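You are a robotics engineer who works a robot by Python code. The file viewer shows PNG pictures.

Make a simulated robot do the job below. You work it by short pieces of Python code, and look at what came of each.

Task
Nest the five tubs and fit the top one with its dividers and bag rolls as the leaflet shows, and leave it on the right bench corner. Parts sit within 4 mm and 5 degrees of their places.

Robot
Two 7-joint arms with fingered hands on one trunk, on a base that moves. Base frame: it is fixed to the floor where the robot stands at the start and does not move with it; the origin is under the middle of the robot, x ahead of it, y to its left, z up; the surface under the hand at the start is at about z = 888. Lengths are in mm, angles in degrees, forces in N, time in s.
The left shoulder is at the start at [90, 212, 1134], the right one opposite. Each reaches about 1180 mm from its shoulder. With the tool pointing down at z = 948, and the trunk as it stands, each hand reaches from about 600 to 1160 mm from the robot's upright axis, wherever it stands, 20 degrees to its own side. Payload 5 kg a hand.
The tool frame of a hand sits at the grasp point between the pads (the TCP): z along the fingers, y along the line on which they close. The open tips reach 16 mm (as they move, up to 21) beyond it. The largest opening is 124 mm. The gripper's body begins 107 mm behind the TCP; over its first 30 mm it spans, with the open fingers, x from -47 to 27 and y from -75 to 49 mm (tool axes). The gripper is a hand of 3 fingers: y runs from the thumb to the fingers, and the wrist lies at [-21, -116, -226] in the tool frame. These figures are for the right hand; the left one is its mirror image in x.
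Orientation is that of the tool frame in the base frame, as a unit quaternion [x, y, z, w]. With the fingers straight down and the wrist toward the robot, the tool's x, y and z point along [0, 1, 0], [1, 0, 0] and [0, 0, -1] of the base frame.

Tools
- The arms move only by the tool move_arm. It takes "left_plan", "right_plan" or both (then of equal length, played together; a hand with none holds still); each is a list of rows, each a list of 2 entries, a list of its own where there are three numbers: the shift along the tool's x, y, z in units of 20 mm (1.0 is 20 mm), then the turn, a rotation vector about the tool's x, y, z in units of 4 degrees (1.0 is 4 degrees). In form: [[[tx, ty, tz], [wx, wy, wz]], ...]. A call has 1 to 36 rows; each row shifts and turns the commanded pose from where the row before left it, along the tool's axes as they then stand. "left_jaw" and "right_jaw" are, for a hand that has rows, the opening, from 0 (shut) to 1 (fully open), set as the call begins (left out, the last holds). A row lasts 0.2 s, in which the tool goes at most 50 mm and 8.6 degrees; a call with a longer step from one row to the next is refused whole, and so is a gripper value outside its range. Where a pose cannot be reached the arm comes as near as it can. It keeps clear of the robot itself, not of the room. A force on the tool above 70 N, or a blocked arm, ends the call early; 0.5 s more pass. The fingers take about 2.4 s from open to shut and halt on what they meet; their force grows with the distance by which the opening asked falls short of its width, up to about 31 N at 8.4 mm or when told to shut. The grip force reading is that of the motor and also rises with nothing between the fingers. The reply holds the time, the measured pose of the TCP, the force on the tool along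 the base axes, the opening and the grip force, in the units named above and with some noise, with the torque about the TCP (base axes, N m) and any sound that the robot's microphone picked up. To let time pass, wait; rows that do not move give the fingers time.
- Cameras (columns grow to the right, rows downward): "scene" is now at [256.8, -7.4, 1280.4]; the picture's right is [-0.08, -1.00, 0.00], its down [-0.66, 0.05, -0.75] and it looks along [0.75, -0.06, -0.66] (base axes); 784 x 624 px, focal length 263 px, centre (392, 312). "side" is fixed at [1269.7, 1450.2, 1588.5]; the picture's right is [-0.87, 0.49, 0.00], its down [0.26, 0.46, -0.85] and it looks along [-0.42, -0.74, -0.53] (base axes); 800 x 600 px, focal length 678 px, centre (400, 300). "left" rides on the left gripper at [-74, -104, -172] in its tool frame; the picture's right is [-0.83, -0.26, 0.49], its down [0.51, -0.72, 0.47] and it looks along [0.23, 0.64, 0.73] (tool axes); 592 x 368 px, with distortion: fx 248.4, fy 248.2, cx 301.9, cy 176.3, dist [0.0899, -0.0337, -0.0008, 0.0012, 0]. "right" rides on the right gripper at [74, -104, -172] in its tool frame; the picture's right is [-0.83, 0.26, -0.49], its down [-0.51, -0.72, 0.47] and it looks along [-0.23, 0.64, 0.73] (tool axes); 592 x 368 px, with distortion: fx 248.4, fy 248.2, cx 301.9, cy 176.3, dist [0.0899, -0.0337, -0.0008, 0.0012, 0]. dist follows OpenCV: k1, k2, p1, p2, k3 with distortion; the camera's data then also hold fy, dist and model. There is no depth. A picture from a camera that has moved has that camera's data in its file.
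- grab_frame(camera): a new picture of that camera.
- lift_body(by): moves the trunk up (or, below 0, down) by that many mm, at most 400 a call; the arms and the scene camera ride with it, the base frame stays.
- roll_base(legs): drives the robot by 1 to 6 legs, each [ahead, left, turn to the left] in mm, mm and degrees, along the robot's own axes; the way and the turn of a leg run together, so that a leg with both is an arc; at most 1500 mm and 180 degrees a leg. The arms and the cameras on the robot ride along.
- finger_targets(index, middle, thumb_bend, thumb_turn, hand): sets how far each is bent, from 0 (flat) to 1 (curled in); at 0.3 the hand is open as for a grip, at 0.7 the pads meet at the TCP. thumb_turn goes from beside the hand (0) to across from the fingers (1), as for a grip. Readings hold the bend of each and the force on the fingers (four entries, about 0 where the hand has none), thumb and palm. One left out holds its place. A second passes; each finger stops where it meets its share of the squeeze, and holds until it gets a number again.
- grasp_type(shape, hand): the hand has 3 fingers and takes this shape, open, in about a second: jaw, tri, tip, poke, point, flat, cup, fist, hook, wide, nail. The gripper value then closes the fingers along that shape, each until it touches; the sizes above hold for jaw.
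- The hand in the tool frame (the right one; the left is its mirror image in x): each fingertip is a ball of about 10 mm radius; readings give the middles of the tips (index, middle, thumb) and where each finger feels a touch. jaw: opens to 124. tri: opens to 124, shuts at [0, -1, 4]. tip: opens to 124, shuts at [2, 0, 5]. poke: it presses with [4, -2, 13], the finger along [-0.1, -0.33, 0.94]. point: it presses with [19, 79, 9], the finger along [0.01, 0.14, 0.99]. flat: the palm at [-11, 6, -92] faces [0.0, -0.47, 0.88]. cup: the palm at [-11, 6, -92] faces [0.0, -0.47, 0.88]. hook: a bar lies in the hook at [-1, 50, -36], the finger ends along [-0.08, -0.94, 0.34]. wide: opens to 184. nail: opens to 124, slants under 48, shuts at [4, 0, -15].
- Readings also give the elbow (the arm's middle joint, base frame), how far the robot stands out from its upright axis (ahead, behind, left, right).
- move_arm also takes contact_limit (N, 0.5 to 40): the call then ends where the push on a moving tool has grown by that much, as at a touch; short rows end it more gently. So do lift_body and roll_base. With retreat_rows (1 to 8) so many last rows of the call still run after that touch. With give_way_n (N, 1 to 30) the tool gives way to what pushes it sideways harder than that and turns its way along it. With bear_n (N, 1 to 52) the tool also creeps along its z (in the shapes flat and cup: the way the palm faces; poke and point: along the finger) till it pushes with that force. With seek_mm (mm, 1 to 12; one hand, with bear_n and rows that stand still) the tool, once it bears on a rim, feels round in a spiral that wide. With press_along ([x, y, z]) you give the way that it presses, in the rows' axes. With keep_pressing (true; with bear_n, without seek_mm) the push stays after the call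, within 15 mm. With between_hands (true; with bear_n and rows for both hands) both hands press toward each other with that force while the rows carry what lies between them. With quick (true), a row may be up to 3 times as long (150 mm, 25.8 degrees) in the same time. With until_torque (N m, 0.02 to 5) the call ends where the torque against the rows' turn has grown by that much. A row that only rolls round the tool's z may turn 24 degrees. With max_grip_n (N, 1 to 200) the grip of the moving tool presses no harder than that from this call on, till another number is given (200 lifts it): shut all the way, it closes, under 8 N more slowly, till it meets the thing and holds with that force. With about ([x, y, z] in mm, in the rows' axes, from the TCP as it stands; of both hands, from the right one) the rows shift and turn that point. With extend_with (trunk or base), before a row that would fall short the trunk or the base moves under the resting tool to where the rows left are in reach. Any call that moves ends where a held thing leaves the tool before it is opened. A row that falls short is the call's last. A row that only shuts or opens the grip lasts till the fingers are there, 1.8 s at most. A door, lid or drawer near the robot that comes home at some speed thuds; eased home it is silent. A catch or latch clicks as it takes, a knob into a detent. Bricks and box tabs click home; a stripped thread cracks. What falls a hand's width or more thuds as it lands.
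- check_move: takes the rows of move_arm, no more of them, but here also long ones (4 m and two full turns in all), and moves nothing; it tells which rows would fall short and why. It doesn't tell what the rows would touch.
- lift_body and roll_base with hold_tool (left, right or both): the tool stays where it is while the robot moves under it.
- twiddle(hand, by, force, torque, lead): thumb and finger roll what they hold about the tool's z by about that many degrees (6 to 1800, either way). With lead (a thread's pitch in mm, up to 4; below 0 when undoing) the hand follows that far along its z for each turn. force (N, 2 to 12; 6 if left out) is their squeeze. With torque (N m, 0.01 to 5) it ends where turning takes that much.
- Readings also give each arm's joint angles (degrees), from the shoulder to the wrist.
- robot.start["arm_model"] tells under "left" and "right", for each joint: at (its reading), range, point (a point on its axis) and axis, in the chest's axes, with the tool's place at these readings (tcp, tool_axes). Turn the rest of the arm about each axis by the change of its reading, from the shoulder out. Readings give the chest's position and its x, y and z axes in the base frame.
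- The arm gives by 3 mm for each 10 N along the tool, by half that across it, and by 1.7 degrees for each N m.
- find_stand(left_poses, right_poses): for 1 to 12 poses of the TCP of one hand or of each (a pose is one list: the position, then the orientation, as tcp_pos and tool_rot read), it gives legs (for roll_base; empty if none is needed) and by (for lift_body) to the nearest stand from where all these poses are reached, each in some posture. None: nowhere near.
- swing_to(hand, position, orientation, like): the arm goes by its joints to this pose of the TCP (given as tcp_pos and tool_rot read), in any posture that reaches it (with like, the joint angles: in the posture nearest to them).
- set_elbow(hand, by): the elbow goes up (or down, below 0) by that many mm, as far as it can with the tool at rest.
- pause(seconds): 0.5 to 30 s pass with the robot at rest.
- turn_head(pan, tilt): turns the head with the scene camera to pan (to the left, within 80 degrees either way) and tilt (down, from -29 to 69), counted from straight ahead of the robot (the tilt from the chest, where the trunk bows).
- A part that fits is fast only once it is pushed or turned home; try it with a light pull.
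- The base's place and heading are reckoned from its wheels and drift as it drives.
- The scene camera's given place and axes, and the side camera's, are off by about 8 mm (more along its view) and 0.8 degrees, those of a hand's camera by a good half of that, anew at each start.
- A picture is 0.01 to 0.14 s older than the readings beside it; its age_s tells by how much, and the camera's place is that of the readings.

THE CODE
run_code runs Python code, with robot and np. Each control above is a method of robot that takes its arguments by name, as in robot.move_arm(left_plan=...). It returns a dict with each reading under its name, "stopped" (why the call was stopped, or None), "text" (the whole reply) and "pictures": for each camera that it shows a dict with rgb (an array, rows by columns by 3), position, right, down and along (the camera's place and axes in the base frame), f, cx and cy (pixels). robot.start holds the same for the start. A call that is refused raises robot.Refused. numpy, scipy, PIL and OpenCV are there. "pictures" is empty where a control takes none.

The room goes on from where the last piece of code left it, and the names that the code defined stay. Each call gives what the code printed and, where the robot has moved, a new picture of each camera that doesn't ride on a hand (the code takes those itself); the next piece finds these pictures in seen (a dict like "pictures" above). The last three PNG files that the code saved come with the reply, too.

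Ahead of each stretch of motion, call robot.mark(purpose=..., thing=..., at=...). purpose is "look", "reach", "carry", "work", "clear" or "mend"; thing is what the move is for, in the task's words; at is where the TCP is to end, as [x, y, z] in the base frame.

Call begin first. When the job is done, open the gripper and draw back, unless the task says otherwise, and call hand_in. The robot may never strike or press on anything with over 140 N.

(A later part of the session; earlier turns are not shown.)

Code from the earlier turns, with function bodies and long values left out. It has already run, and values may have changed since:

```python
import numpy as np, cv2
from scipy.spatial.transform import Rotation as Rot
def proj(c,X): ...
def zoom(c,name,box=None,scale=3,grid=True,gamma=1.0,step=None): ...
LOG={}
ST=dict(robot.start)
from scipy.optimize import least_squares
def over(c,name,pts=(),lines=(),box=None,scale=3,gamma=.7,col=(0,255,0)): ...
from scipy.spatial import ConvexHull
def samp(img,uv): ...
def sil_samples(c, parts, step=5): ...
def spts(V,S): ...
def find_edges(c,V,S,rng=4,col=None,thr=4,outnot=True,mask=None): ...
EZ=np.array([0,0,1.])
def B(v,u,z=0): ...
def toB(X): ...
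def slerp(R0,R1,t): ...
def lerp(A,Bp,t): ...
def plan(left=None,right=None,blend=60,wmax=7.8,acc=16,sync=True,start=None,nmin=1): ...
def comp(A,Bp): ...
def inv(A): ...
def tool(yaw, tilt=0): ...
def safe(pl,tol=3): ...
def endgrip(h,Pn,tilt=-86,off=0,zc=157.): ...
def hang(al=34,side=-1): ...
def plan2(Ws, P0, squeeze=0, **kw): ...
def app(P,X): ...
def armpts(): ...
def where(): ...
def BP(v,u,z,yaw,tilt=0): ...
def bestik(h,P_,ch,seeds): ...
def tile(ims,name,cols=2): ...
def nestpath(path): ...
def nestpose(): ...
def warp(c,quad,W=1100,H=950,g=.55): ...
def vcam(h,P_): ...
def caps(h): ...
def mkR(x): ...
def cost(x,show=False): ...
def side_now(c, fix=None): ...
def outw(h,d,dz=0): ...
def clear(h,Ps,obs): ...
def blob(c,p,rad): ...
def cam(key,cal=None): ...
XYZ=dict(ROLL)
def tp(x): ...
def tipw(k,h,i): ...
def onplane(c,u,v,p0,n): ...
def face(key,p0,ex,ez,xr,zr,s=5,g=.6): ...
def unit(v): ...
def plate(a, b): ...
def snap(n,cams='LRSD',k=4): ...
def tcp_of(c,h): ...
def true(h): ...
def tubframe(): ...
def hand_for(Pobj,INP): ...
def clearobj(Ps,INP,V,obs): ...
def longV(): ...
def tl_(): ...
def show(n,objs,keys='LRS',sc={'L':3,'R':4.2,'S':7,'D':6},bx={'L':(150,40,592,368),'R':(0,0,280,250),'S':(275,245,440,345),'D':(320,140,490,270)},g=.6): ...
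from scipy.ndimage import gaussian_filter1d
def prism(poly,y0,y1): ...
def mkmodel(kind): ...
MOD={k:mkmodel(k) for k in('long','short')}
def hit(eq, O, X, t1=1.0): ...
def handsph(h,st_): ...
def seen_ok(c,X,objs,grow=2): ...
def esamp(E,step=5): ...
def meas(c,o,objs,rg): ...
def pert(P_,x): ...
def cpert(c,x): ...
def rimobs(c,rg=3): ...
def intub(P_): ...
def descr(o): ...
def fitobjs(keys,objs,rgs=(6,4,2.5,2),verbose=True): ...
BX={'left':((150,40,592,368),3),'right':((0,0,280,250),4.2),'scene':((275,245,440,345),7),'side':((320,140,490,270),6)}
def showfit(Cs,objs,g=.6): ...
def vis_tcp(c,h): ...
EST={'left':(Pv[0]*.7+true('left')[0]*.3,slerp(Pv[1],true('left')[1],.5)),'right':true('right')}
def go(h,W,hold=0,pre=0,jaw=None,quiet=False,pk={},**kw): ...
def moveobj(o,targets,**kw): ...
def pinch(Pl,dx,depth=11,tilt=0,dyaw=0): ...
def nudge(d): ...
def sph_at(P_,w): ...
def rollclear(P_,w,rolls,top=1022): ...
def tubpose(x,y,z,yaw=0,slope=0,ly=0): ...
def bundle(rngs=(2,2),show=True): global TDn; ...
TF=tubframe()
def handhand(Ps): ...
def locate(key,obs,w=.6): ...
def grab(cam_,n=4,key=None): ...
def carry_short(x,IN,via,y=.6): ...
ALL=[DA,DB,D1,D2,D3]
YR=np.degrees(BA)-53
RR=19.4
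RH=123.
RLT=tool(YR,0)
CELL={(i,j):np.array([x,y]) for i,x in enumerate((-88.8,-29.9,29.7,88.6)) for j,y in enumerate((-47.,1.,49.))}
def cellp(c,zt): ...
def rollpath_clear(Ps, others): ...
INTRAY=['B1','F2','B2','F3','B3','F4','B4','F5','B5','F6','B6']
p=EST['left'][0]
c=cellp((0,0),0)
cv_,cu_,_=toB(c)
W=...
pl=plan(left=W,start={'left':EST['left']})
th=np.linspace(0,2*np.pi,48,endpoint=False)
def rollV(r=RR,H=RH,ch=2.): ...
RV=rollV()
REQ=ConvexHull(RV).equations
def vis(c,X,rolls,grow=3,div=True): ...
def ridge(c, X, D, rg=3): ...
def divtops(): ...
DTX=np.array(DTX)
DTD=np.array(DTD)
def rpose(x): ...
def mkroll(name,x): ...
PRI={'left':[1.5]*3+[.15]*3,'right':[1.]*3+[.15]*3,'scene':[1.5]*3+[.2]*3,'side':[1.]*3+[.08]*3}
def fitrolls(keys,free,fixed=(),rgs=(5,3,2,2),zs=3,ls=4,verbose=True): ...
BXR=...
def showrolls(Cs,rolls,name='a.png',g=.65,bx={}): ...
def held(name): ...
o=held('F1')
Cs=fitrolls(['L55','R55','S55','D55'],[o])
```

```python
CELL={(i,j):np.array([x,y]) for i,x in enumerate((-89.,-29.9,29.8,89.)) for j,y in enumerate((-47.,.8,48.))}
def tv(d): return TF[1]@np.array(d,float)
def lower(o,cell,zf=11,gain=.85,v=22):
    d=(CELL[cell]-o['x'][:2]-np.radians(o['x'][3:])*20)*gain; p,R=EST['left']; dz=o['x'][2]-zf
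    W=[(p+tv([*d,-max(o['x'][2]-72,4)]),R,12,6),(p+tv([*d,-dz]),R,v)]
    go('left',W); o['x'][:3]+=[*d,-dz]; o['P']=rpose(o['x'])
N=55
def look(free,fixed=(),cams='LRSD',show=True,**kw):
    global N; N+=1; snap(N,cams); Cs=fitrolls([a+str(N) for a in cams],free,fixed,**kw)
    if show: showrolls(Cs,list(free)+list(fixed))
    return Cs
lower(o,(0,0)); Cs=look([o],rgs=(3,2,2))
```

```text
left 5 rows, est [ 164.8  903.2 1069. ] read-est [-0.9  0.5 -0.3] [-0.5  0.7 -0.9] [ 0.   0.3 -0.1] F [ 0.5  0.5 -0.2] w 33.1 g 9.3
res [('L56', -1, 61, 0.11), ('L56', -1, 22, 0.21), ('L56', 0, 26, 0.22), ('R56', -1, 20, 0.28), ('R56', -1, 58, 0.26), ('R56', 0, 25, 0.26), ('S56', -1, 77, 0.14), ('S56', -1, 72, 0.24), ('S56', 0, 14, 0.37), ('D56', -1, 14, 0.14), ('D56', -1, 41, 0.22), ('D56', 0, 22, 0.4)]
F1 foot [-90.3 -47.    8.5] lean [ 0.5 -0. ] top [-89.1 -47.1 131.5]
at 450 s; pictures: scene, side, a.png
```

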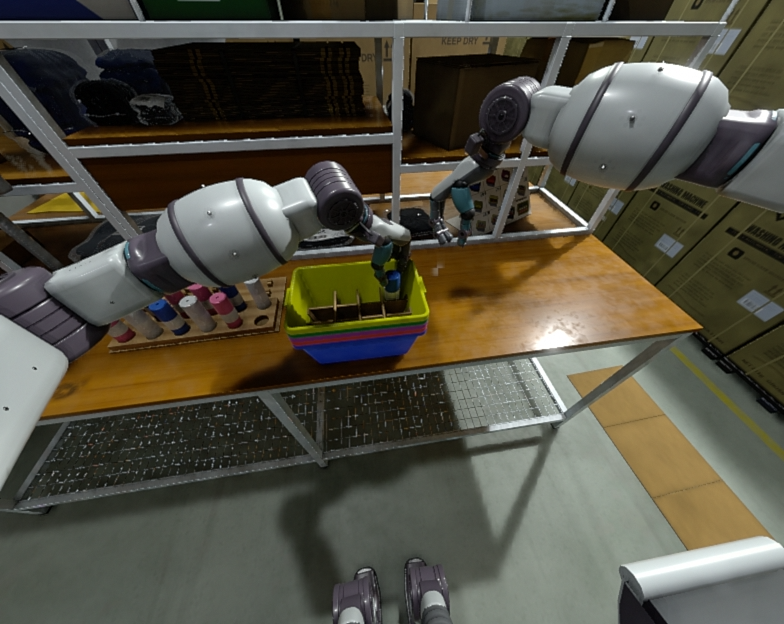

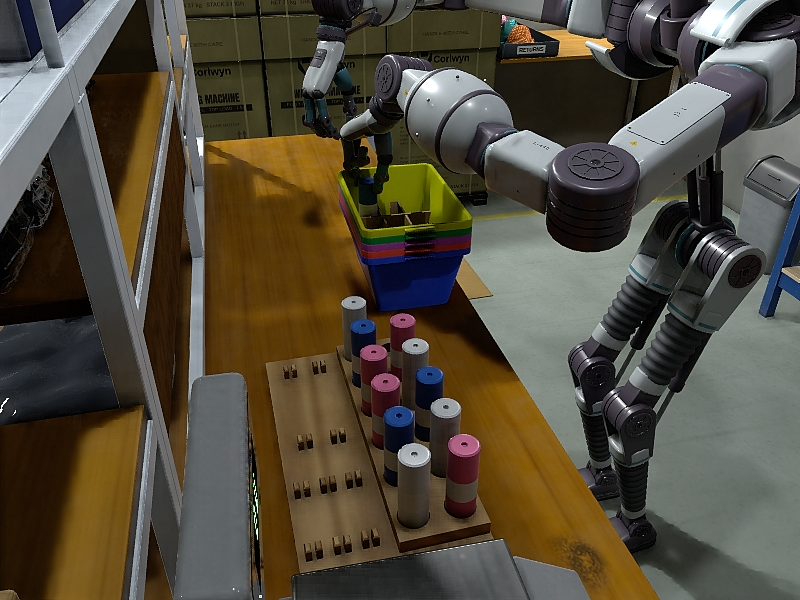

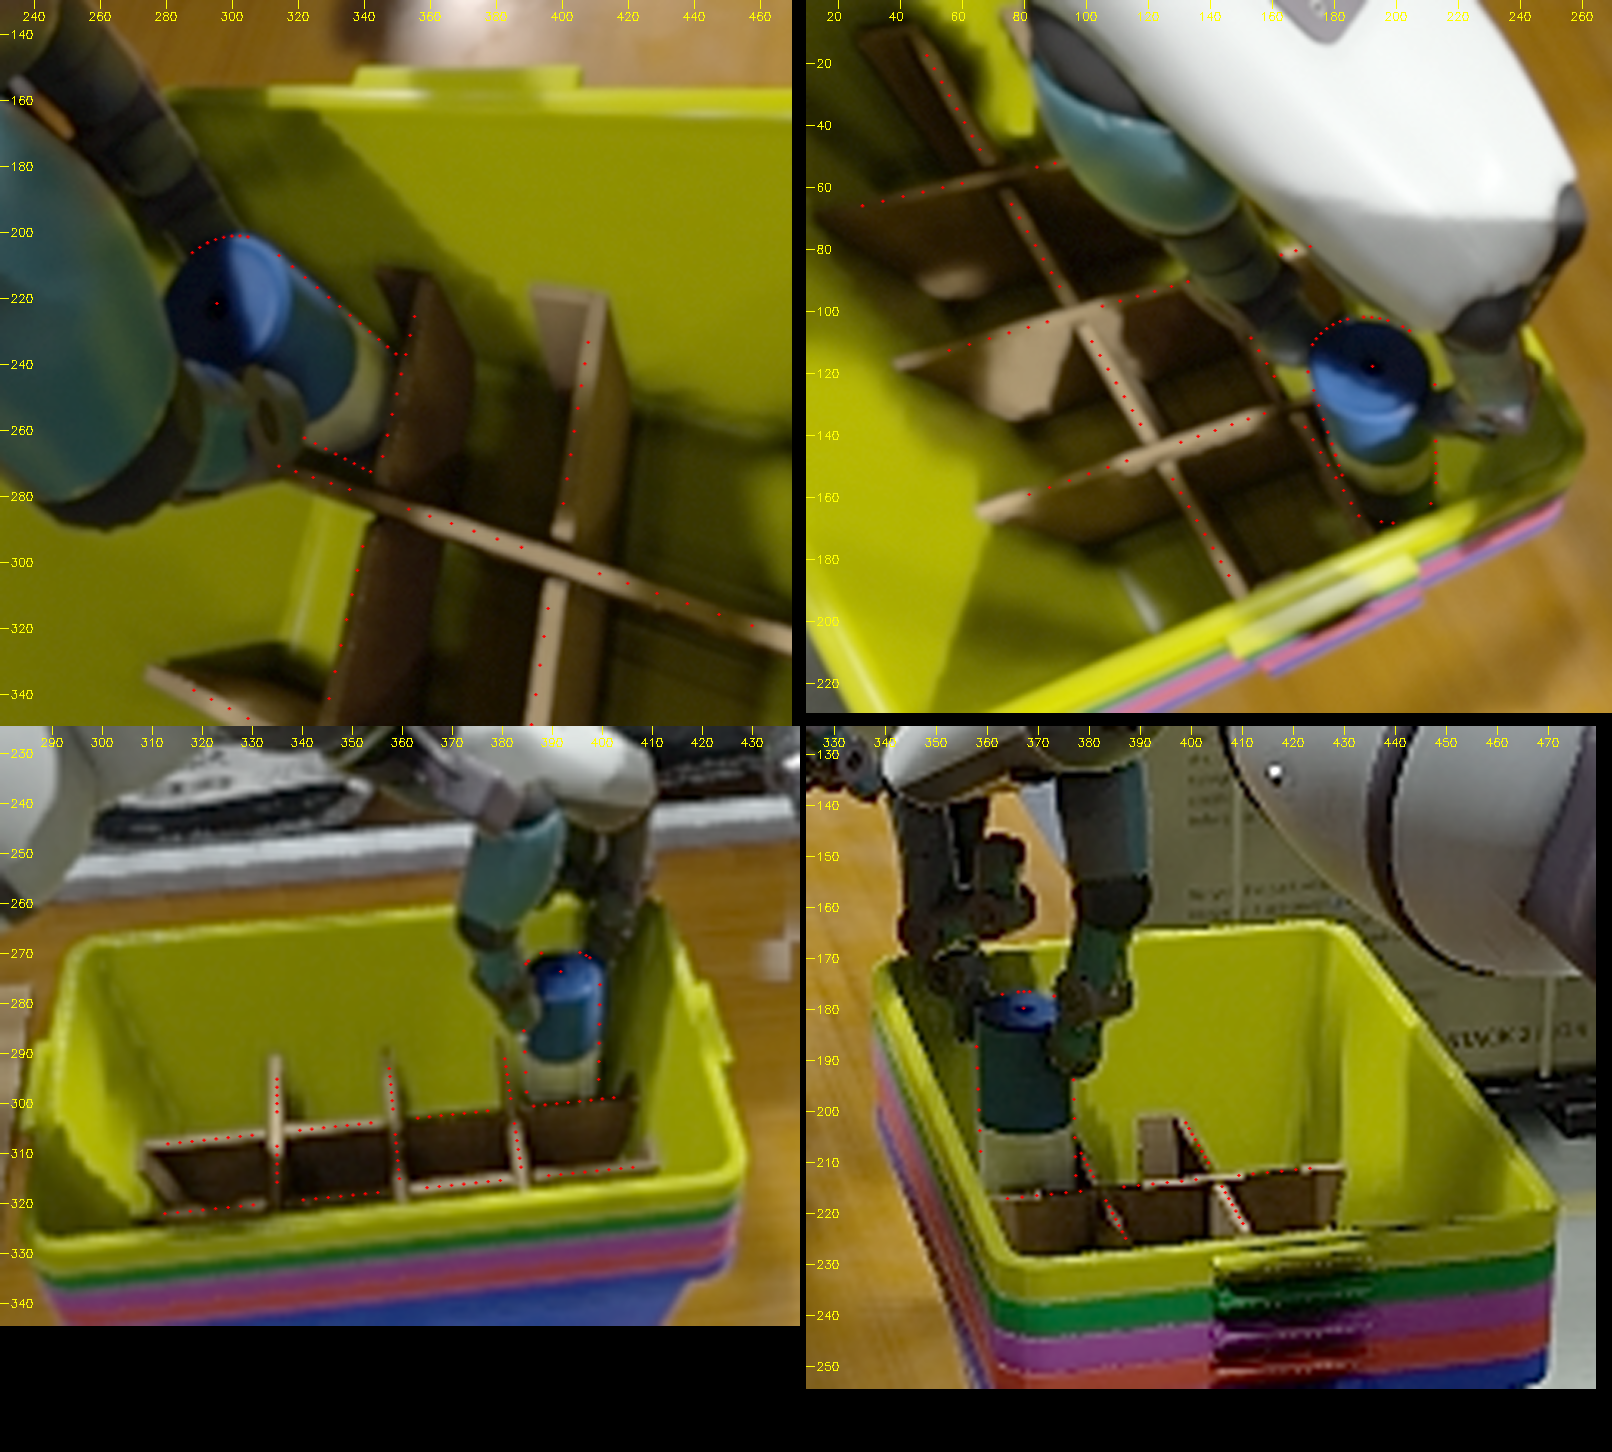

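```python
print(np.array(MOD['long']['lines']).round(0).tolist())
def touchdown(o,cell,gain=.5):
    d=(CELL[cell]-o['x'][:2]-np.radians(o['x'][3:])*20)*gain; p,R=EST['left']; h=max(o['x'][2]-5,1)
    r=go('left',[(p+tv([*d,-h*.6]),R,4,1),(p+tv([*d,-h-4]),R,2.5)],contact_limit=2.)
    print('went',round(p[2]-EST['left'][0][2],1),'of expected',round(h,1)); o['x'][:2]+=d; o['x'][2]=5; o['P']=rpose(o['x']); return r
touchdown(o,(0,0)); Cs=look([o],rgs=(3,2,2),show=False)
robot.mark(purpose='clear',thing='blue bag roll',at=(EST['left'][0]+EZ*40).round(0).tolist())
go('left',[],hold=2,jaw=46); print(ST['left_fingertips'],ST['left_finger forces'])
Cs=look([o],rgs=(3,2,2))
```

```text
[[[-108.0, -2.0, -58.0], [108.0, -2.0, -58.0]], [[-128.0, -2.0, -4.0], [-119.0, -2.0, -49.0]], [[128.0, -2.0, -4.0], [119.0, -2.0, -49.0]], [[-108.0, 2.0, -58.0], [108.0, 2.0, -58.0]], [[-128.0, 2.0, -4.0], [-119.0, 2.0, -49.0]], [[128.0, 2.0, -4.0], [119.0, 2.0, -49.0]], [[-128.0, -18.0, -4.0], [-112.0, -18.0, -54.0]], [[-124.0, -18.0, -4.0], [-108.0, -18.0, -54.0]], [[128.0, 18.0, -4.0], [112.0, 18.0, -54.0]], [[124.0, 18.0, -4.0], [108.0, 18.0, -54.0]], [[-123.0, 0.0, 0.0], [-67.0, 0.0, 0.0]], [[-52.0, 0.0, 0.0], [-7.0, 0.0, 0.0]], [[7.0, 0.0, 0.0], [52.0, 0.0, 0.0]], [[67.0, 0.0, 0.0], [123.0, 0.0, 0.0]], [[-127.0, -6.0, 0.0], [-127.0, -16.0, 0.0]], [[127.0, 6.0, 0.0], [127.0, 16.0, 0.0]], [[-59.0, 0.0, -6.0], [-59.0, 0.0, -29.0]], [[0.0, 0.0, -6.0], [0.0, 0.0, -29.0]], [[59.0, 0.0, -6.0], [59.0, 0.0, -29.0]]]
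STOPPED stopped in row 3 (left hand): the force on the tool changed by as much as was asked; the commanded pose now lies on the row's line, as far along as the tool got
left 3 rows, est [ 164.8  903.8 1065.7] read-est [-0.9 -1.  -0.3] [-0.1 -0.3  0.3] [ 0.   0.4 -0.1] F [-0.1 -0.1 -0.9] w 33.3 g 8.7
went 3.2 of expected 3.5
res [('L57', -1, 60, 0.11), ('L57', -1, 26, 0.46), ('L57', 0, 28, 0.28), ('R57', -1, 21, 0.18), ('R57', -1, 52, 0.29), ('R57', 0, 28, 0.26), ('S57', -1, 80, 0.14), ('S57', -1, 71, 0.24), ('S57', 0, 12, 0.26), ('D57', -1, 12, 0.11), ('D57', -1, 42, 0.28), ('D57', 0, 20, 0.27)]
F1 foot [-90.  -47.2   5. ] lean [ 0.7 -0.3] top [-88.4 -47.8 128. ]
left 2 rows, est [ 164.8  903.8 1065.7] read-est [-0.9 -1.1 -0.5] [-0.2 -0.3  0.1] [ 0.   0.3 -0.1] F [-0.1 -0.2 -0.2] w 45.5 g 0.1
[[-0.2, 32.5, 5.0], [13.4, -3.2, -58.7], [-0.2, -33.8, 4.2]] [0.0, 0.0, 0.1, 0.1, 0.1, 0.1]
res [('L58', -1, 60, 0.14), ('L58', -1, 25, 0.44), ('L58', 0, 23, 0.34), ('R58', -1, 20, 0.25), ('R58', -1, 54, 0.26), ('R58', 0, 30, 0.37), ('S58', -1, 79, 0.14), ('S58', -1, 67, 0.2), ('S58', 0, 15, 0.26), ('D58', -1, 14, 0.13), ('D58', -1, 42, 0.25), ('D58', 0, 22, 0.18)]
F1 foot [-89.8 -47.1   4.7] lean [ 0.3 -0.5] top [-89.2 -48.3 127.6]
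at 453 s; pictures: scene, side, a.png
```

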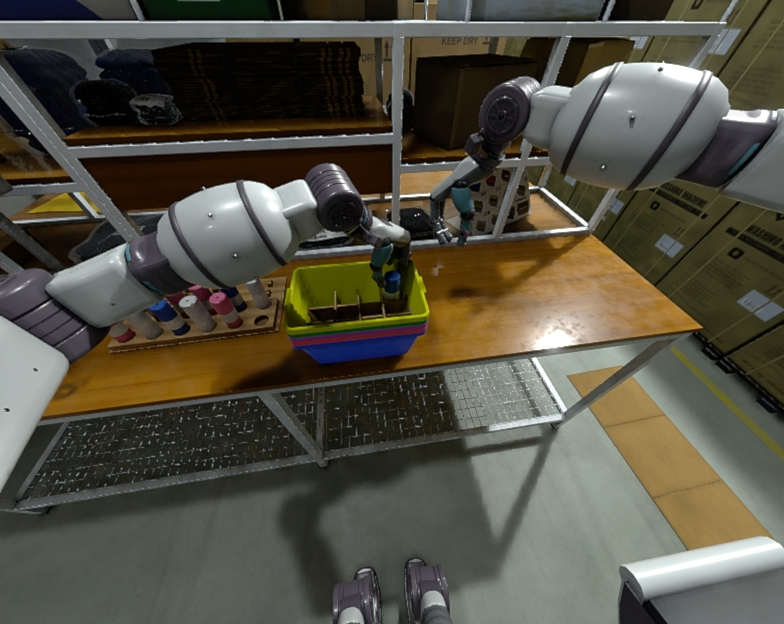

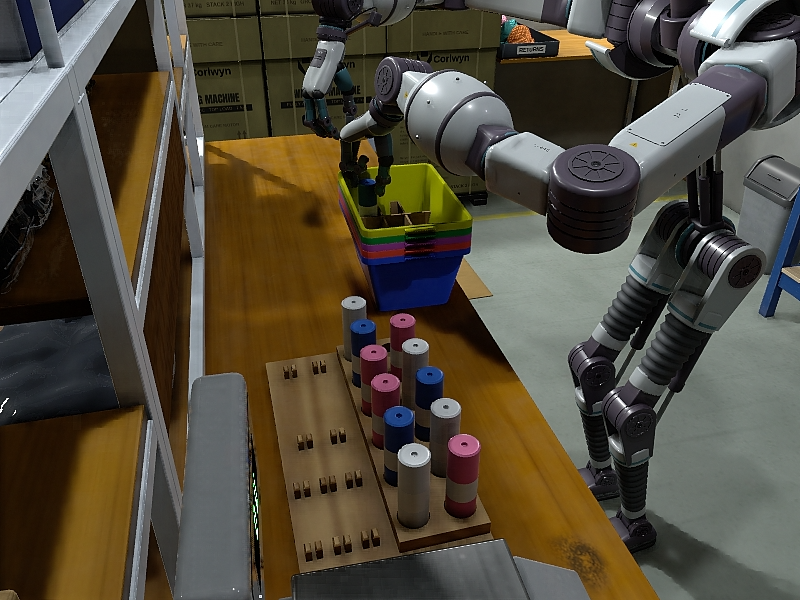

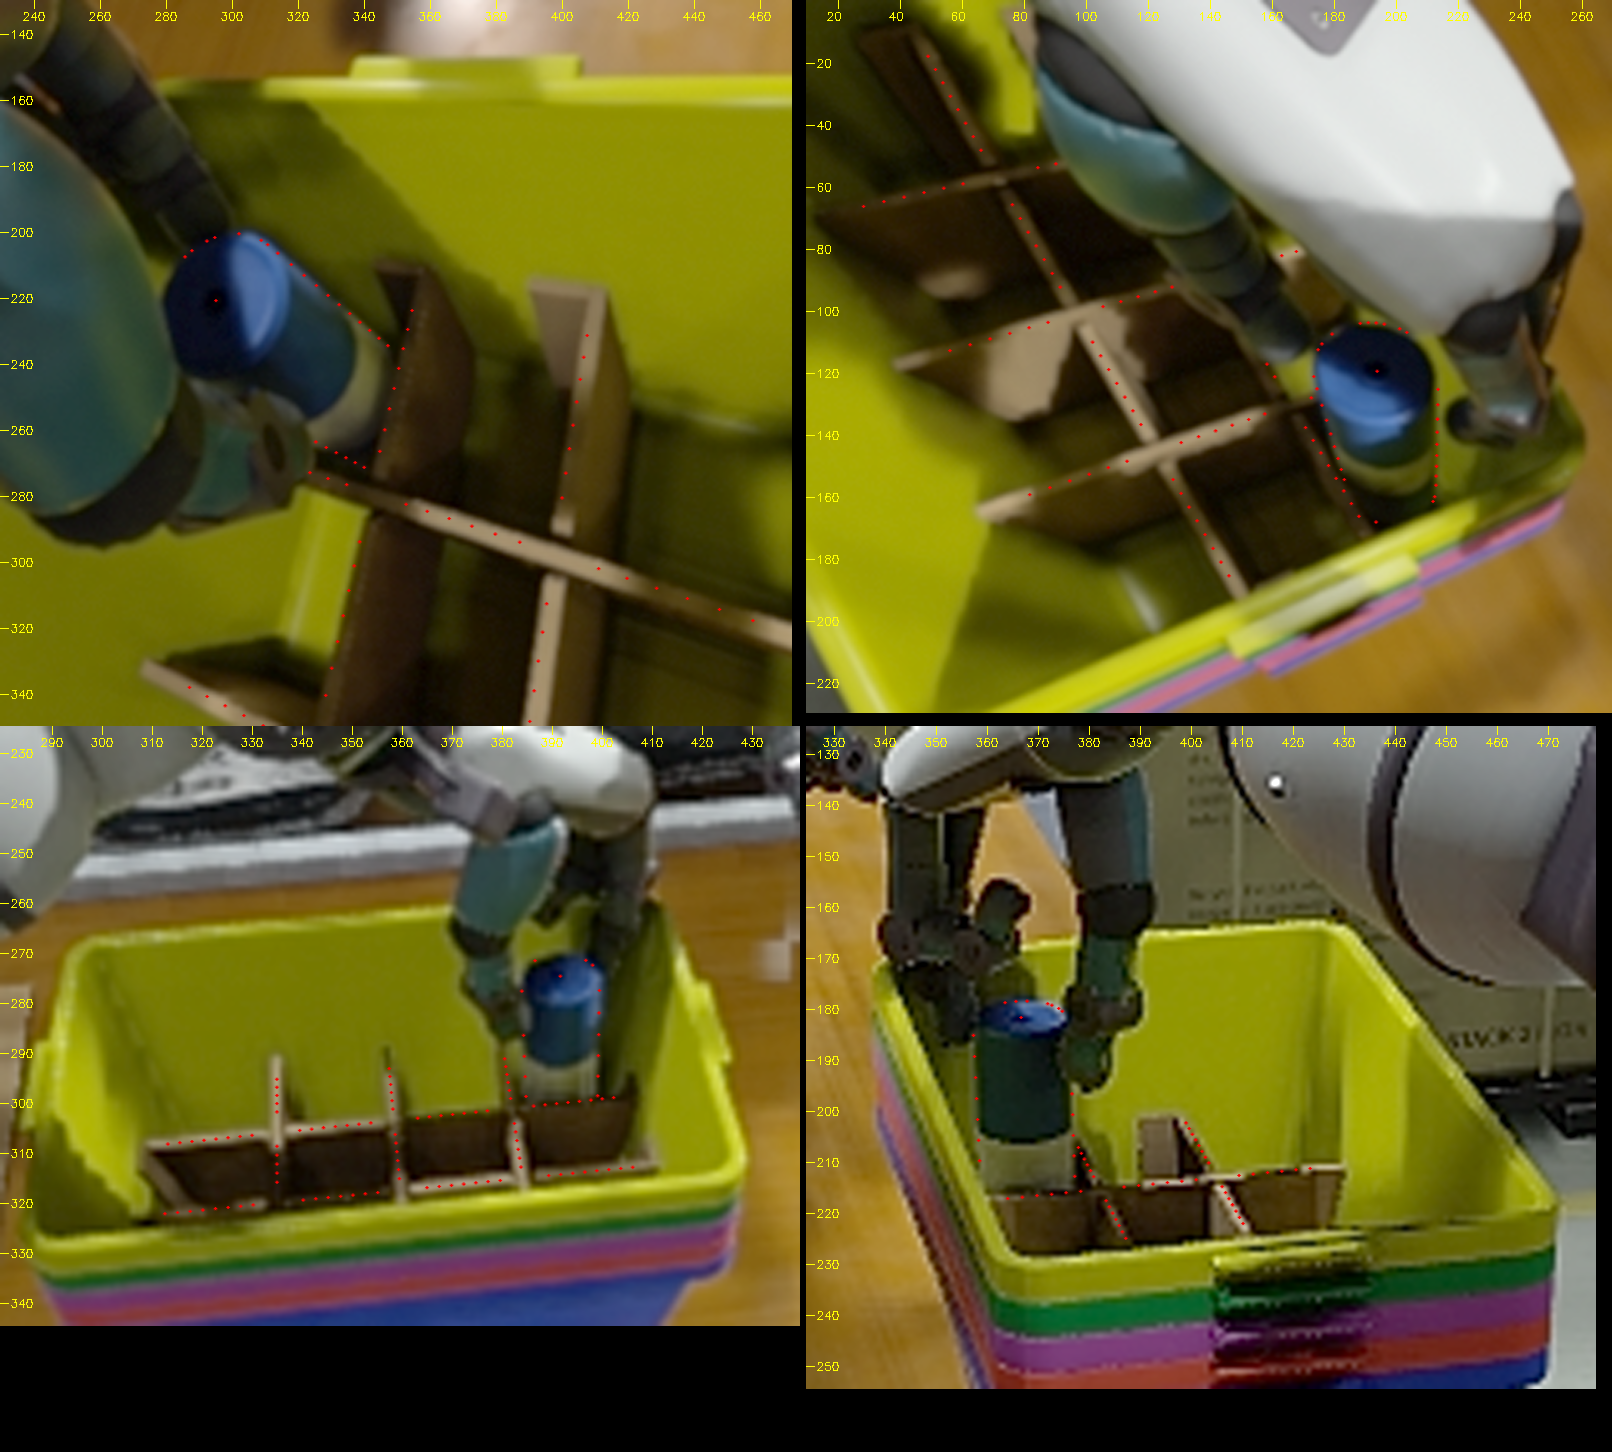

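```python
PLACED=[o]
COL=dict(F1='blue',B2='blue',F4='blue',B5='blue',B1='white',F3='white',F5='white',B6='white',F2='pink',B3='pink',B4='pink',F6='pink')
def hover(name,jaw=52,R=None,zh=1048):
    R=RLT if R is None else R; p,R0=EST['left']; v,u,_=toB(XYZ[name]); v0,u0,_=toB(p)
    go('left',[(p+EZ*24,R0,18)],quiet=True) if False else None
    robot.mark(purpose='reach',thing=COL[name]+' bag roll',at=B(v,u,1016).round(0).tolist())
    t=(1165-u0)/(u-u0)
    W=[(B(v0,u0,1118),R0,24,26),(B(v0+(v-v0)*t,1165,1118),slerp(R0,R,t),46,50),(B(v,u,1085),R,46,25),(B(v,u,zh),R,25)]
    pl=plan(left=W,start={'left':EST['left']})
    zmin=min([P_[0][2] for P_ in pl['left'] if 1095<toB(P_[0])[1]<1205]+[2000]); assert zmin>1102,zmin
    go('left',W,jaw=jaw)
def aim(name,show=True):
    global N; N+=1; snap(N,'LD'); k='L%d'%N; c=cam(k); obs=[]
    for n in INTRAY:
        X=XYZ[n]; 
        if not seen_ok(c,X[None],[],5)[0]: continue
        d=np.linalg.norm(X-c['position']); b=blob(c,proj(c,X)[0],8*c['f']/d)
        if b is not None: obs.append((n,*b.round(2)))
    print(obs); d=locate(k,obs)
    if show: tile([over(c,None,[XYZ[n] for n in INTRAY],box=(130,90,450,368),scale=3),zoom(LOG['D%d'%N],None,(300,240,520,500),3.2,gamma=.7)],'b.png')
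    return d
hover('B2',jaw=None); d=aim('B2')
```

```text
left 14 rows, est [ 264.1 1345.  1048. ] read-est [-0.6 -1.7 -0.1] [-0.4 -1.3  0. ] [ 0.   0.2 -0. ] F [ 0.4 -0.1 -0.1] w 45.5 g 0.0
[('B1', np.float64(327.65), np.float64(169.32)), ('F2', np.float64(376.27), np.float64(247.49)), ('B2', np.float64(309.76), np.float64(235.77)), ('B3', np.float64(286.39), np.float64(320.98))]
seen-est [-0.9 -1.2  0.3] res 0.9
at 457 s; pictures: scene, side, b.png
```

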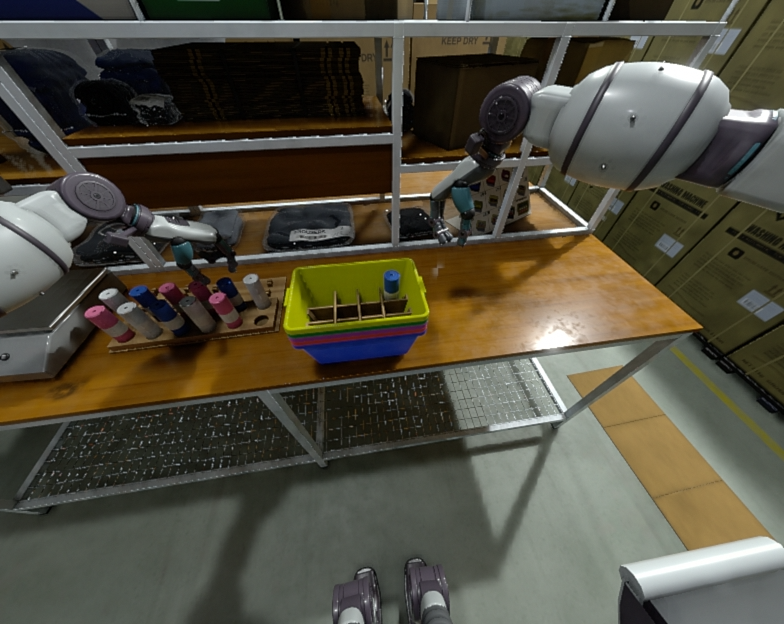

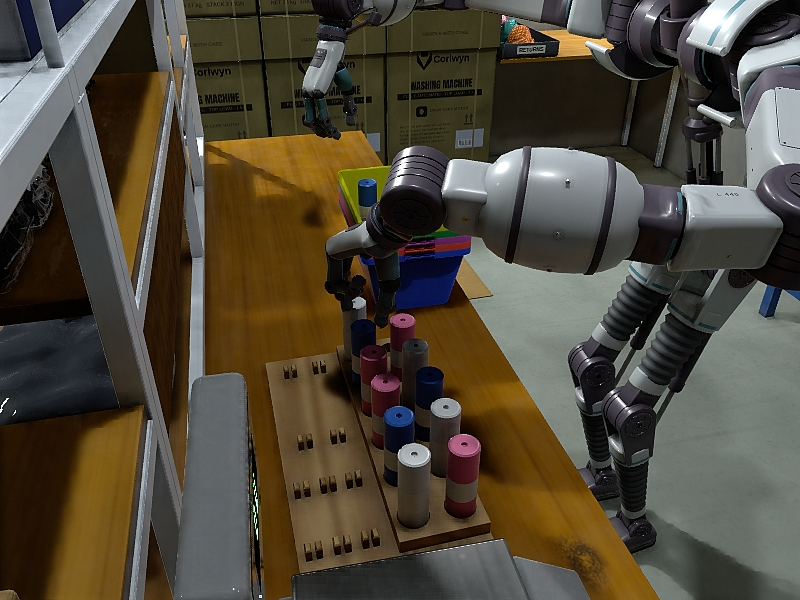

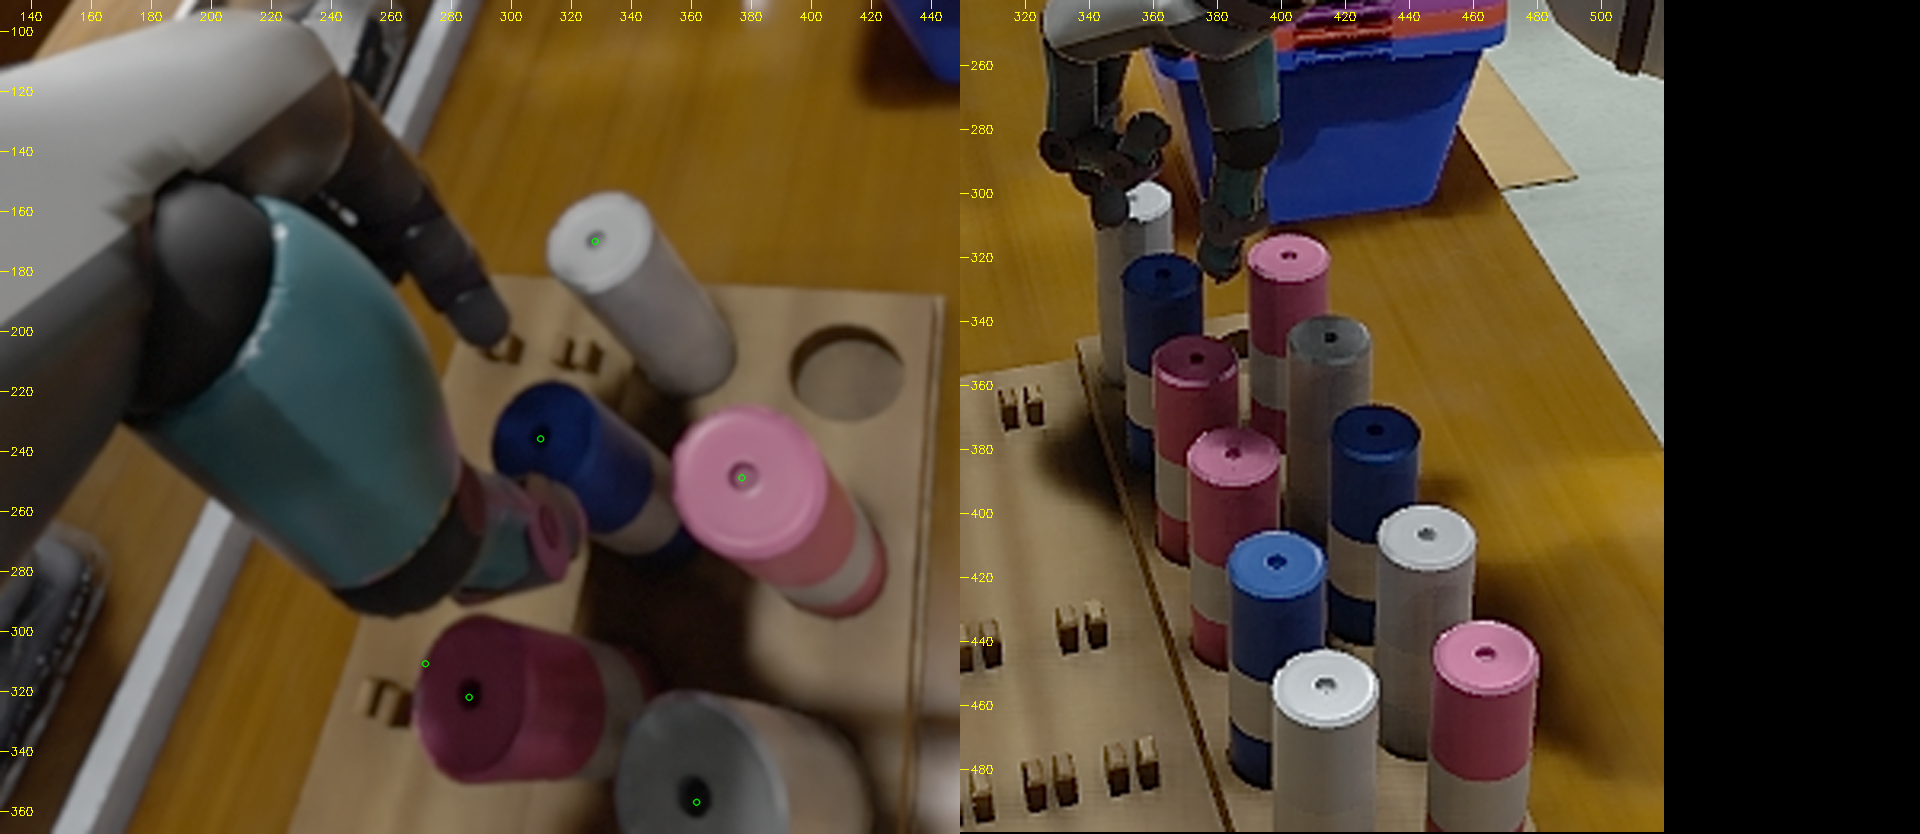

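```python
def grasp(name,d,zg=1016):
    nudge(d*[.8,.8,.5]); R=EST['left'][1]; v,u,_=toB(XYZ[name]); z0=EST['left'][0][2]
    r=go('left',[(B(v,u,z0-8),R,12,5),(B(v,u,zg),R,12)],contact_limit=6)
    assert not r['stopped']
    go('left',[],hold=3,jaw=0,max_grip_n=9,quiet=True); t=ST.get('left_touch'); print('w',ST['left_grip_width'],'touch',t,ST['left_finger forces'],'F',ST['left_wrist_force'])
    assert t and t[0] and t[2] and 26<ST['left_grip_width']<40
    INTRAY.remove(name)
def carry(name,cell,R=None,zh=1145):
    p,R0=EST['left']; R=R0 if R is None else R; v0,u0,_=toB(p); v,u,_=toB(cellp(cell,0)); zt=1228
    W=[(p+EZ*26,R0,14,6),(B(v0,u0,zt),R0,46,85),(B(v,u,zt),R,46,45),(B(v,u,zh),R,30)]
    pl=plan(left=W,start={'left':EST['left']}); cl=rollpath_clear(pl['left'],INTRAY)
    for q in PLACED:
        T=app(q['P'],np.array([[0,0,RH]]))[0]; dd=min(np.hypot(max(np.linalg.norm(P_[0][:2]-T[:2])-2*RR,0),max(P_[0][2]-117.5-T[2],0)) for a,b in zip(pl['left'][:-1],pl['left'][1:]) for P_ in(a,lerp(a,b,.5),b))
        if dd<25: cl['in '+q['name']]=round(dd,1)
    print({k:float(x) for k,x in cl.items()}); assert min(cl.values())>7
    robot.mark(purpose='carry',thing=COL[name]+' bag roll',at=cellp(cell,122).round(0).tolist())
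    go('left',W); print(ST.get('left_touch')); return held(name)
grasp('B2',d); o=carry('B2',(1,0)); Cs=look([o],PLACED)
```

```text
left 3 rows, est [ 264.1 1345.  1016. ] read-est [ 0.3  1.4 -0.3] [0.6 2.5 0.9] [-0.   0.3  0. ] F [ 0.1 -0.6 -0.7] w 45.5 g 0.0
w 31.5 touch [[-1.2, 18.7, 5.7], None, [-1.1, -20.4, 3.1]] [8.3, 0.0, 0.1, 0.0, 7.9, 0.1] F [0.6, 0.5, -0.1]
{'nest': 23.0, 'B1': 30.9, 'F2': 22.9, 'F3': 55.2, 'B3': 31.4, 'in F1': 20.5}
left 18 rows, est [ 163.9  961.9 1145. ] read-est [2.7 2.1 0.1] [ 4.5  2.7 -0.9] [ 0.   0.3 -0. ] F [-1.1 -0.4 -1.2] w 31.4 g 9.2
[[-1.0, 18.9, 4.5], None, [-0.9, -19.8, 2.7]]
res [('L60', -1, 110, 0.16), ('L60', -1, 57, 0.5), ('L60', 0, 49, 0.21), ('R60', -1, 46, 0.07), ('R60', -1, 80, 0.39), ('R60', 0, 53, 0.32), ('S60', -1, 83, 0.15), ('S60', -1, 70, 0.23), ('S60', 0, 31, 0.32), ('D60', -1, 18, 0.14), ('D60', -1, 33, 0.24), ('D60', 0, 46, 0.26)]
B2 foot [-27.9 -49.3  83.5] lean [-0.3 -0.3] top [-28.6 -49.9 206.5]
at 464 s; pictures: scene, side, a.png
```

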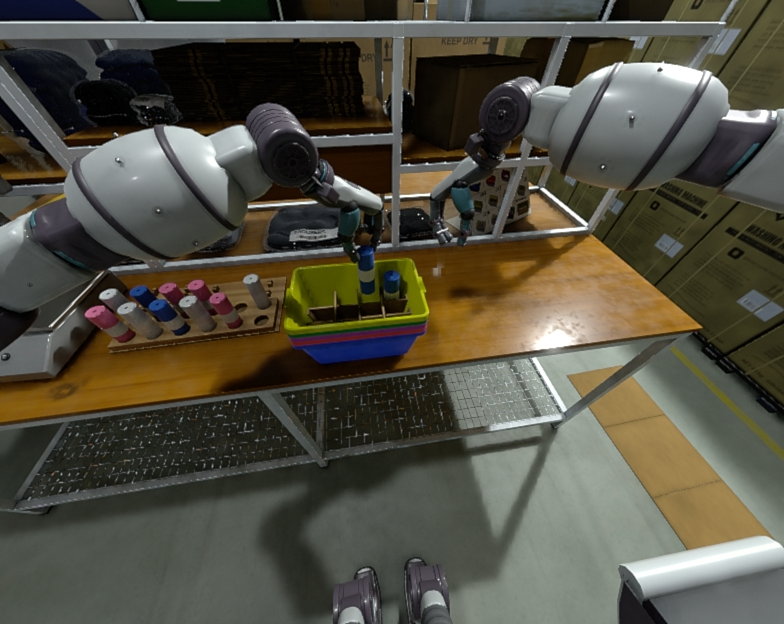

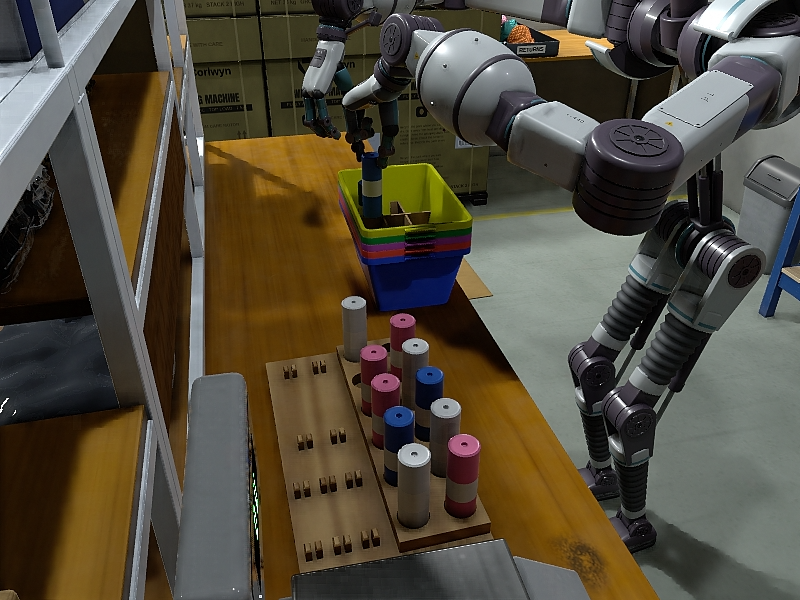

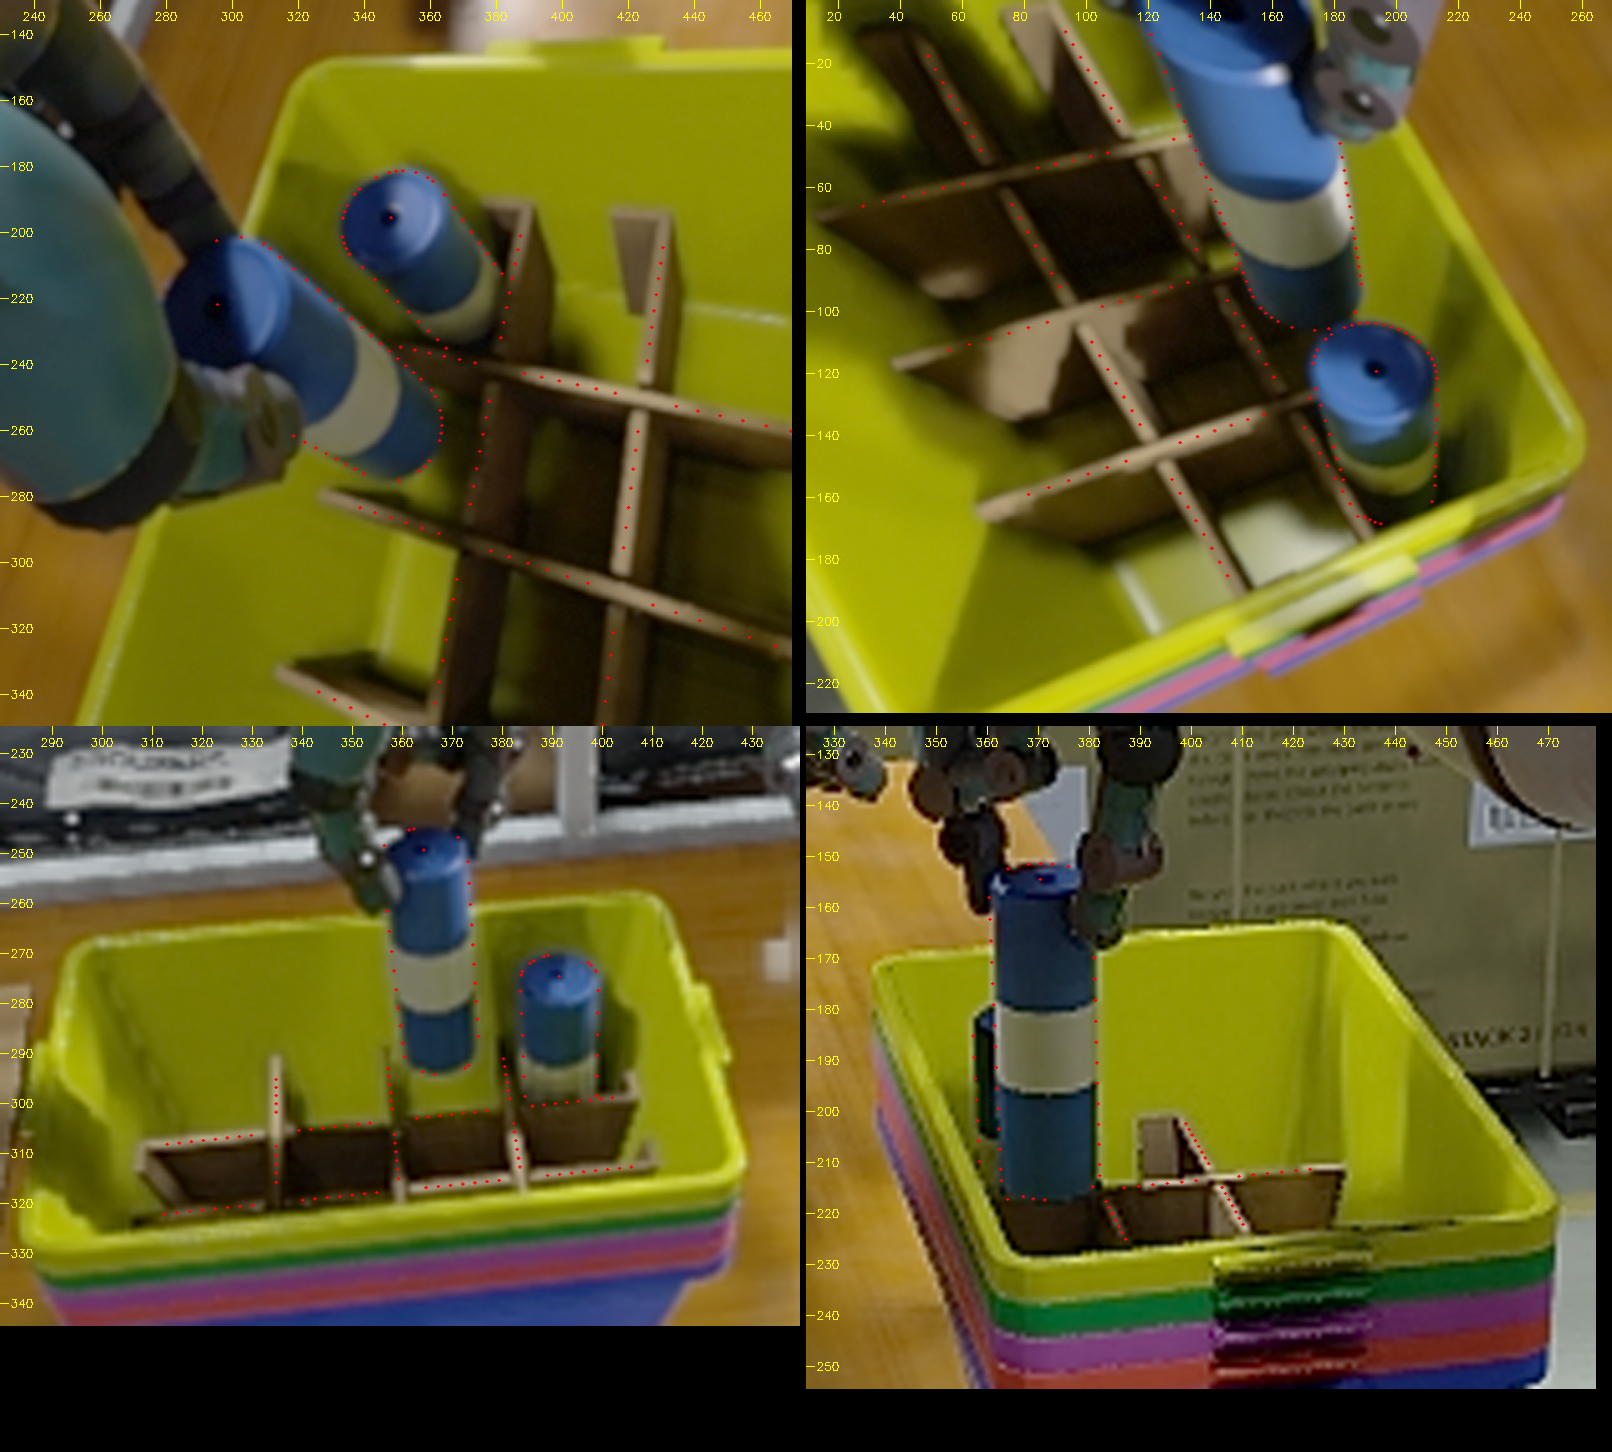

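```python
Pv=vis_tcp(Cs[0],'left'); print((toB(Pv[0])-toB(EST['left'][0])).round(1),ST['left_fingertips'])
def gridov(c,Pv,box,sc,xs=(0,)):
    L=[]
    for x in xs:
        for y in range(-60,61,10): L.append(app(Pv,np.array([[x,y,-40],[x,y,20.]])))
        for z in range(-40,21,10): L.append(app(Pv,np.array([[x,-60,z],[x,60.,z]])))
    return over(c,None,[Pv[0]],L,box,sc,gamma=.6)
C55=fitrolls(['L55','R55','S55','D55'],[mkroll('F1',[-89.3,-44.4,87,0,0])],verbose=False); P55=vis_tcp(C55[0],'left')
tile([gridov(C55[1],P55,(110,0,290,150),5),gridov(Cs[3],Pv,(335,115,410,180),12),gridov(Cs[2],Pv,(330,215,400,275),12),zoom(C55[1],None,(110,0,290,150),5,gamma=.6)],'a.png')
```

```text
[ 4.4  2.2 -0.9] [[-0.9, 25.1, 5.1], [11.3, -3.1, -70.6], [0.7, -27.9, 4.5]]
at 464 s; pictures: a.png
```

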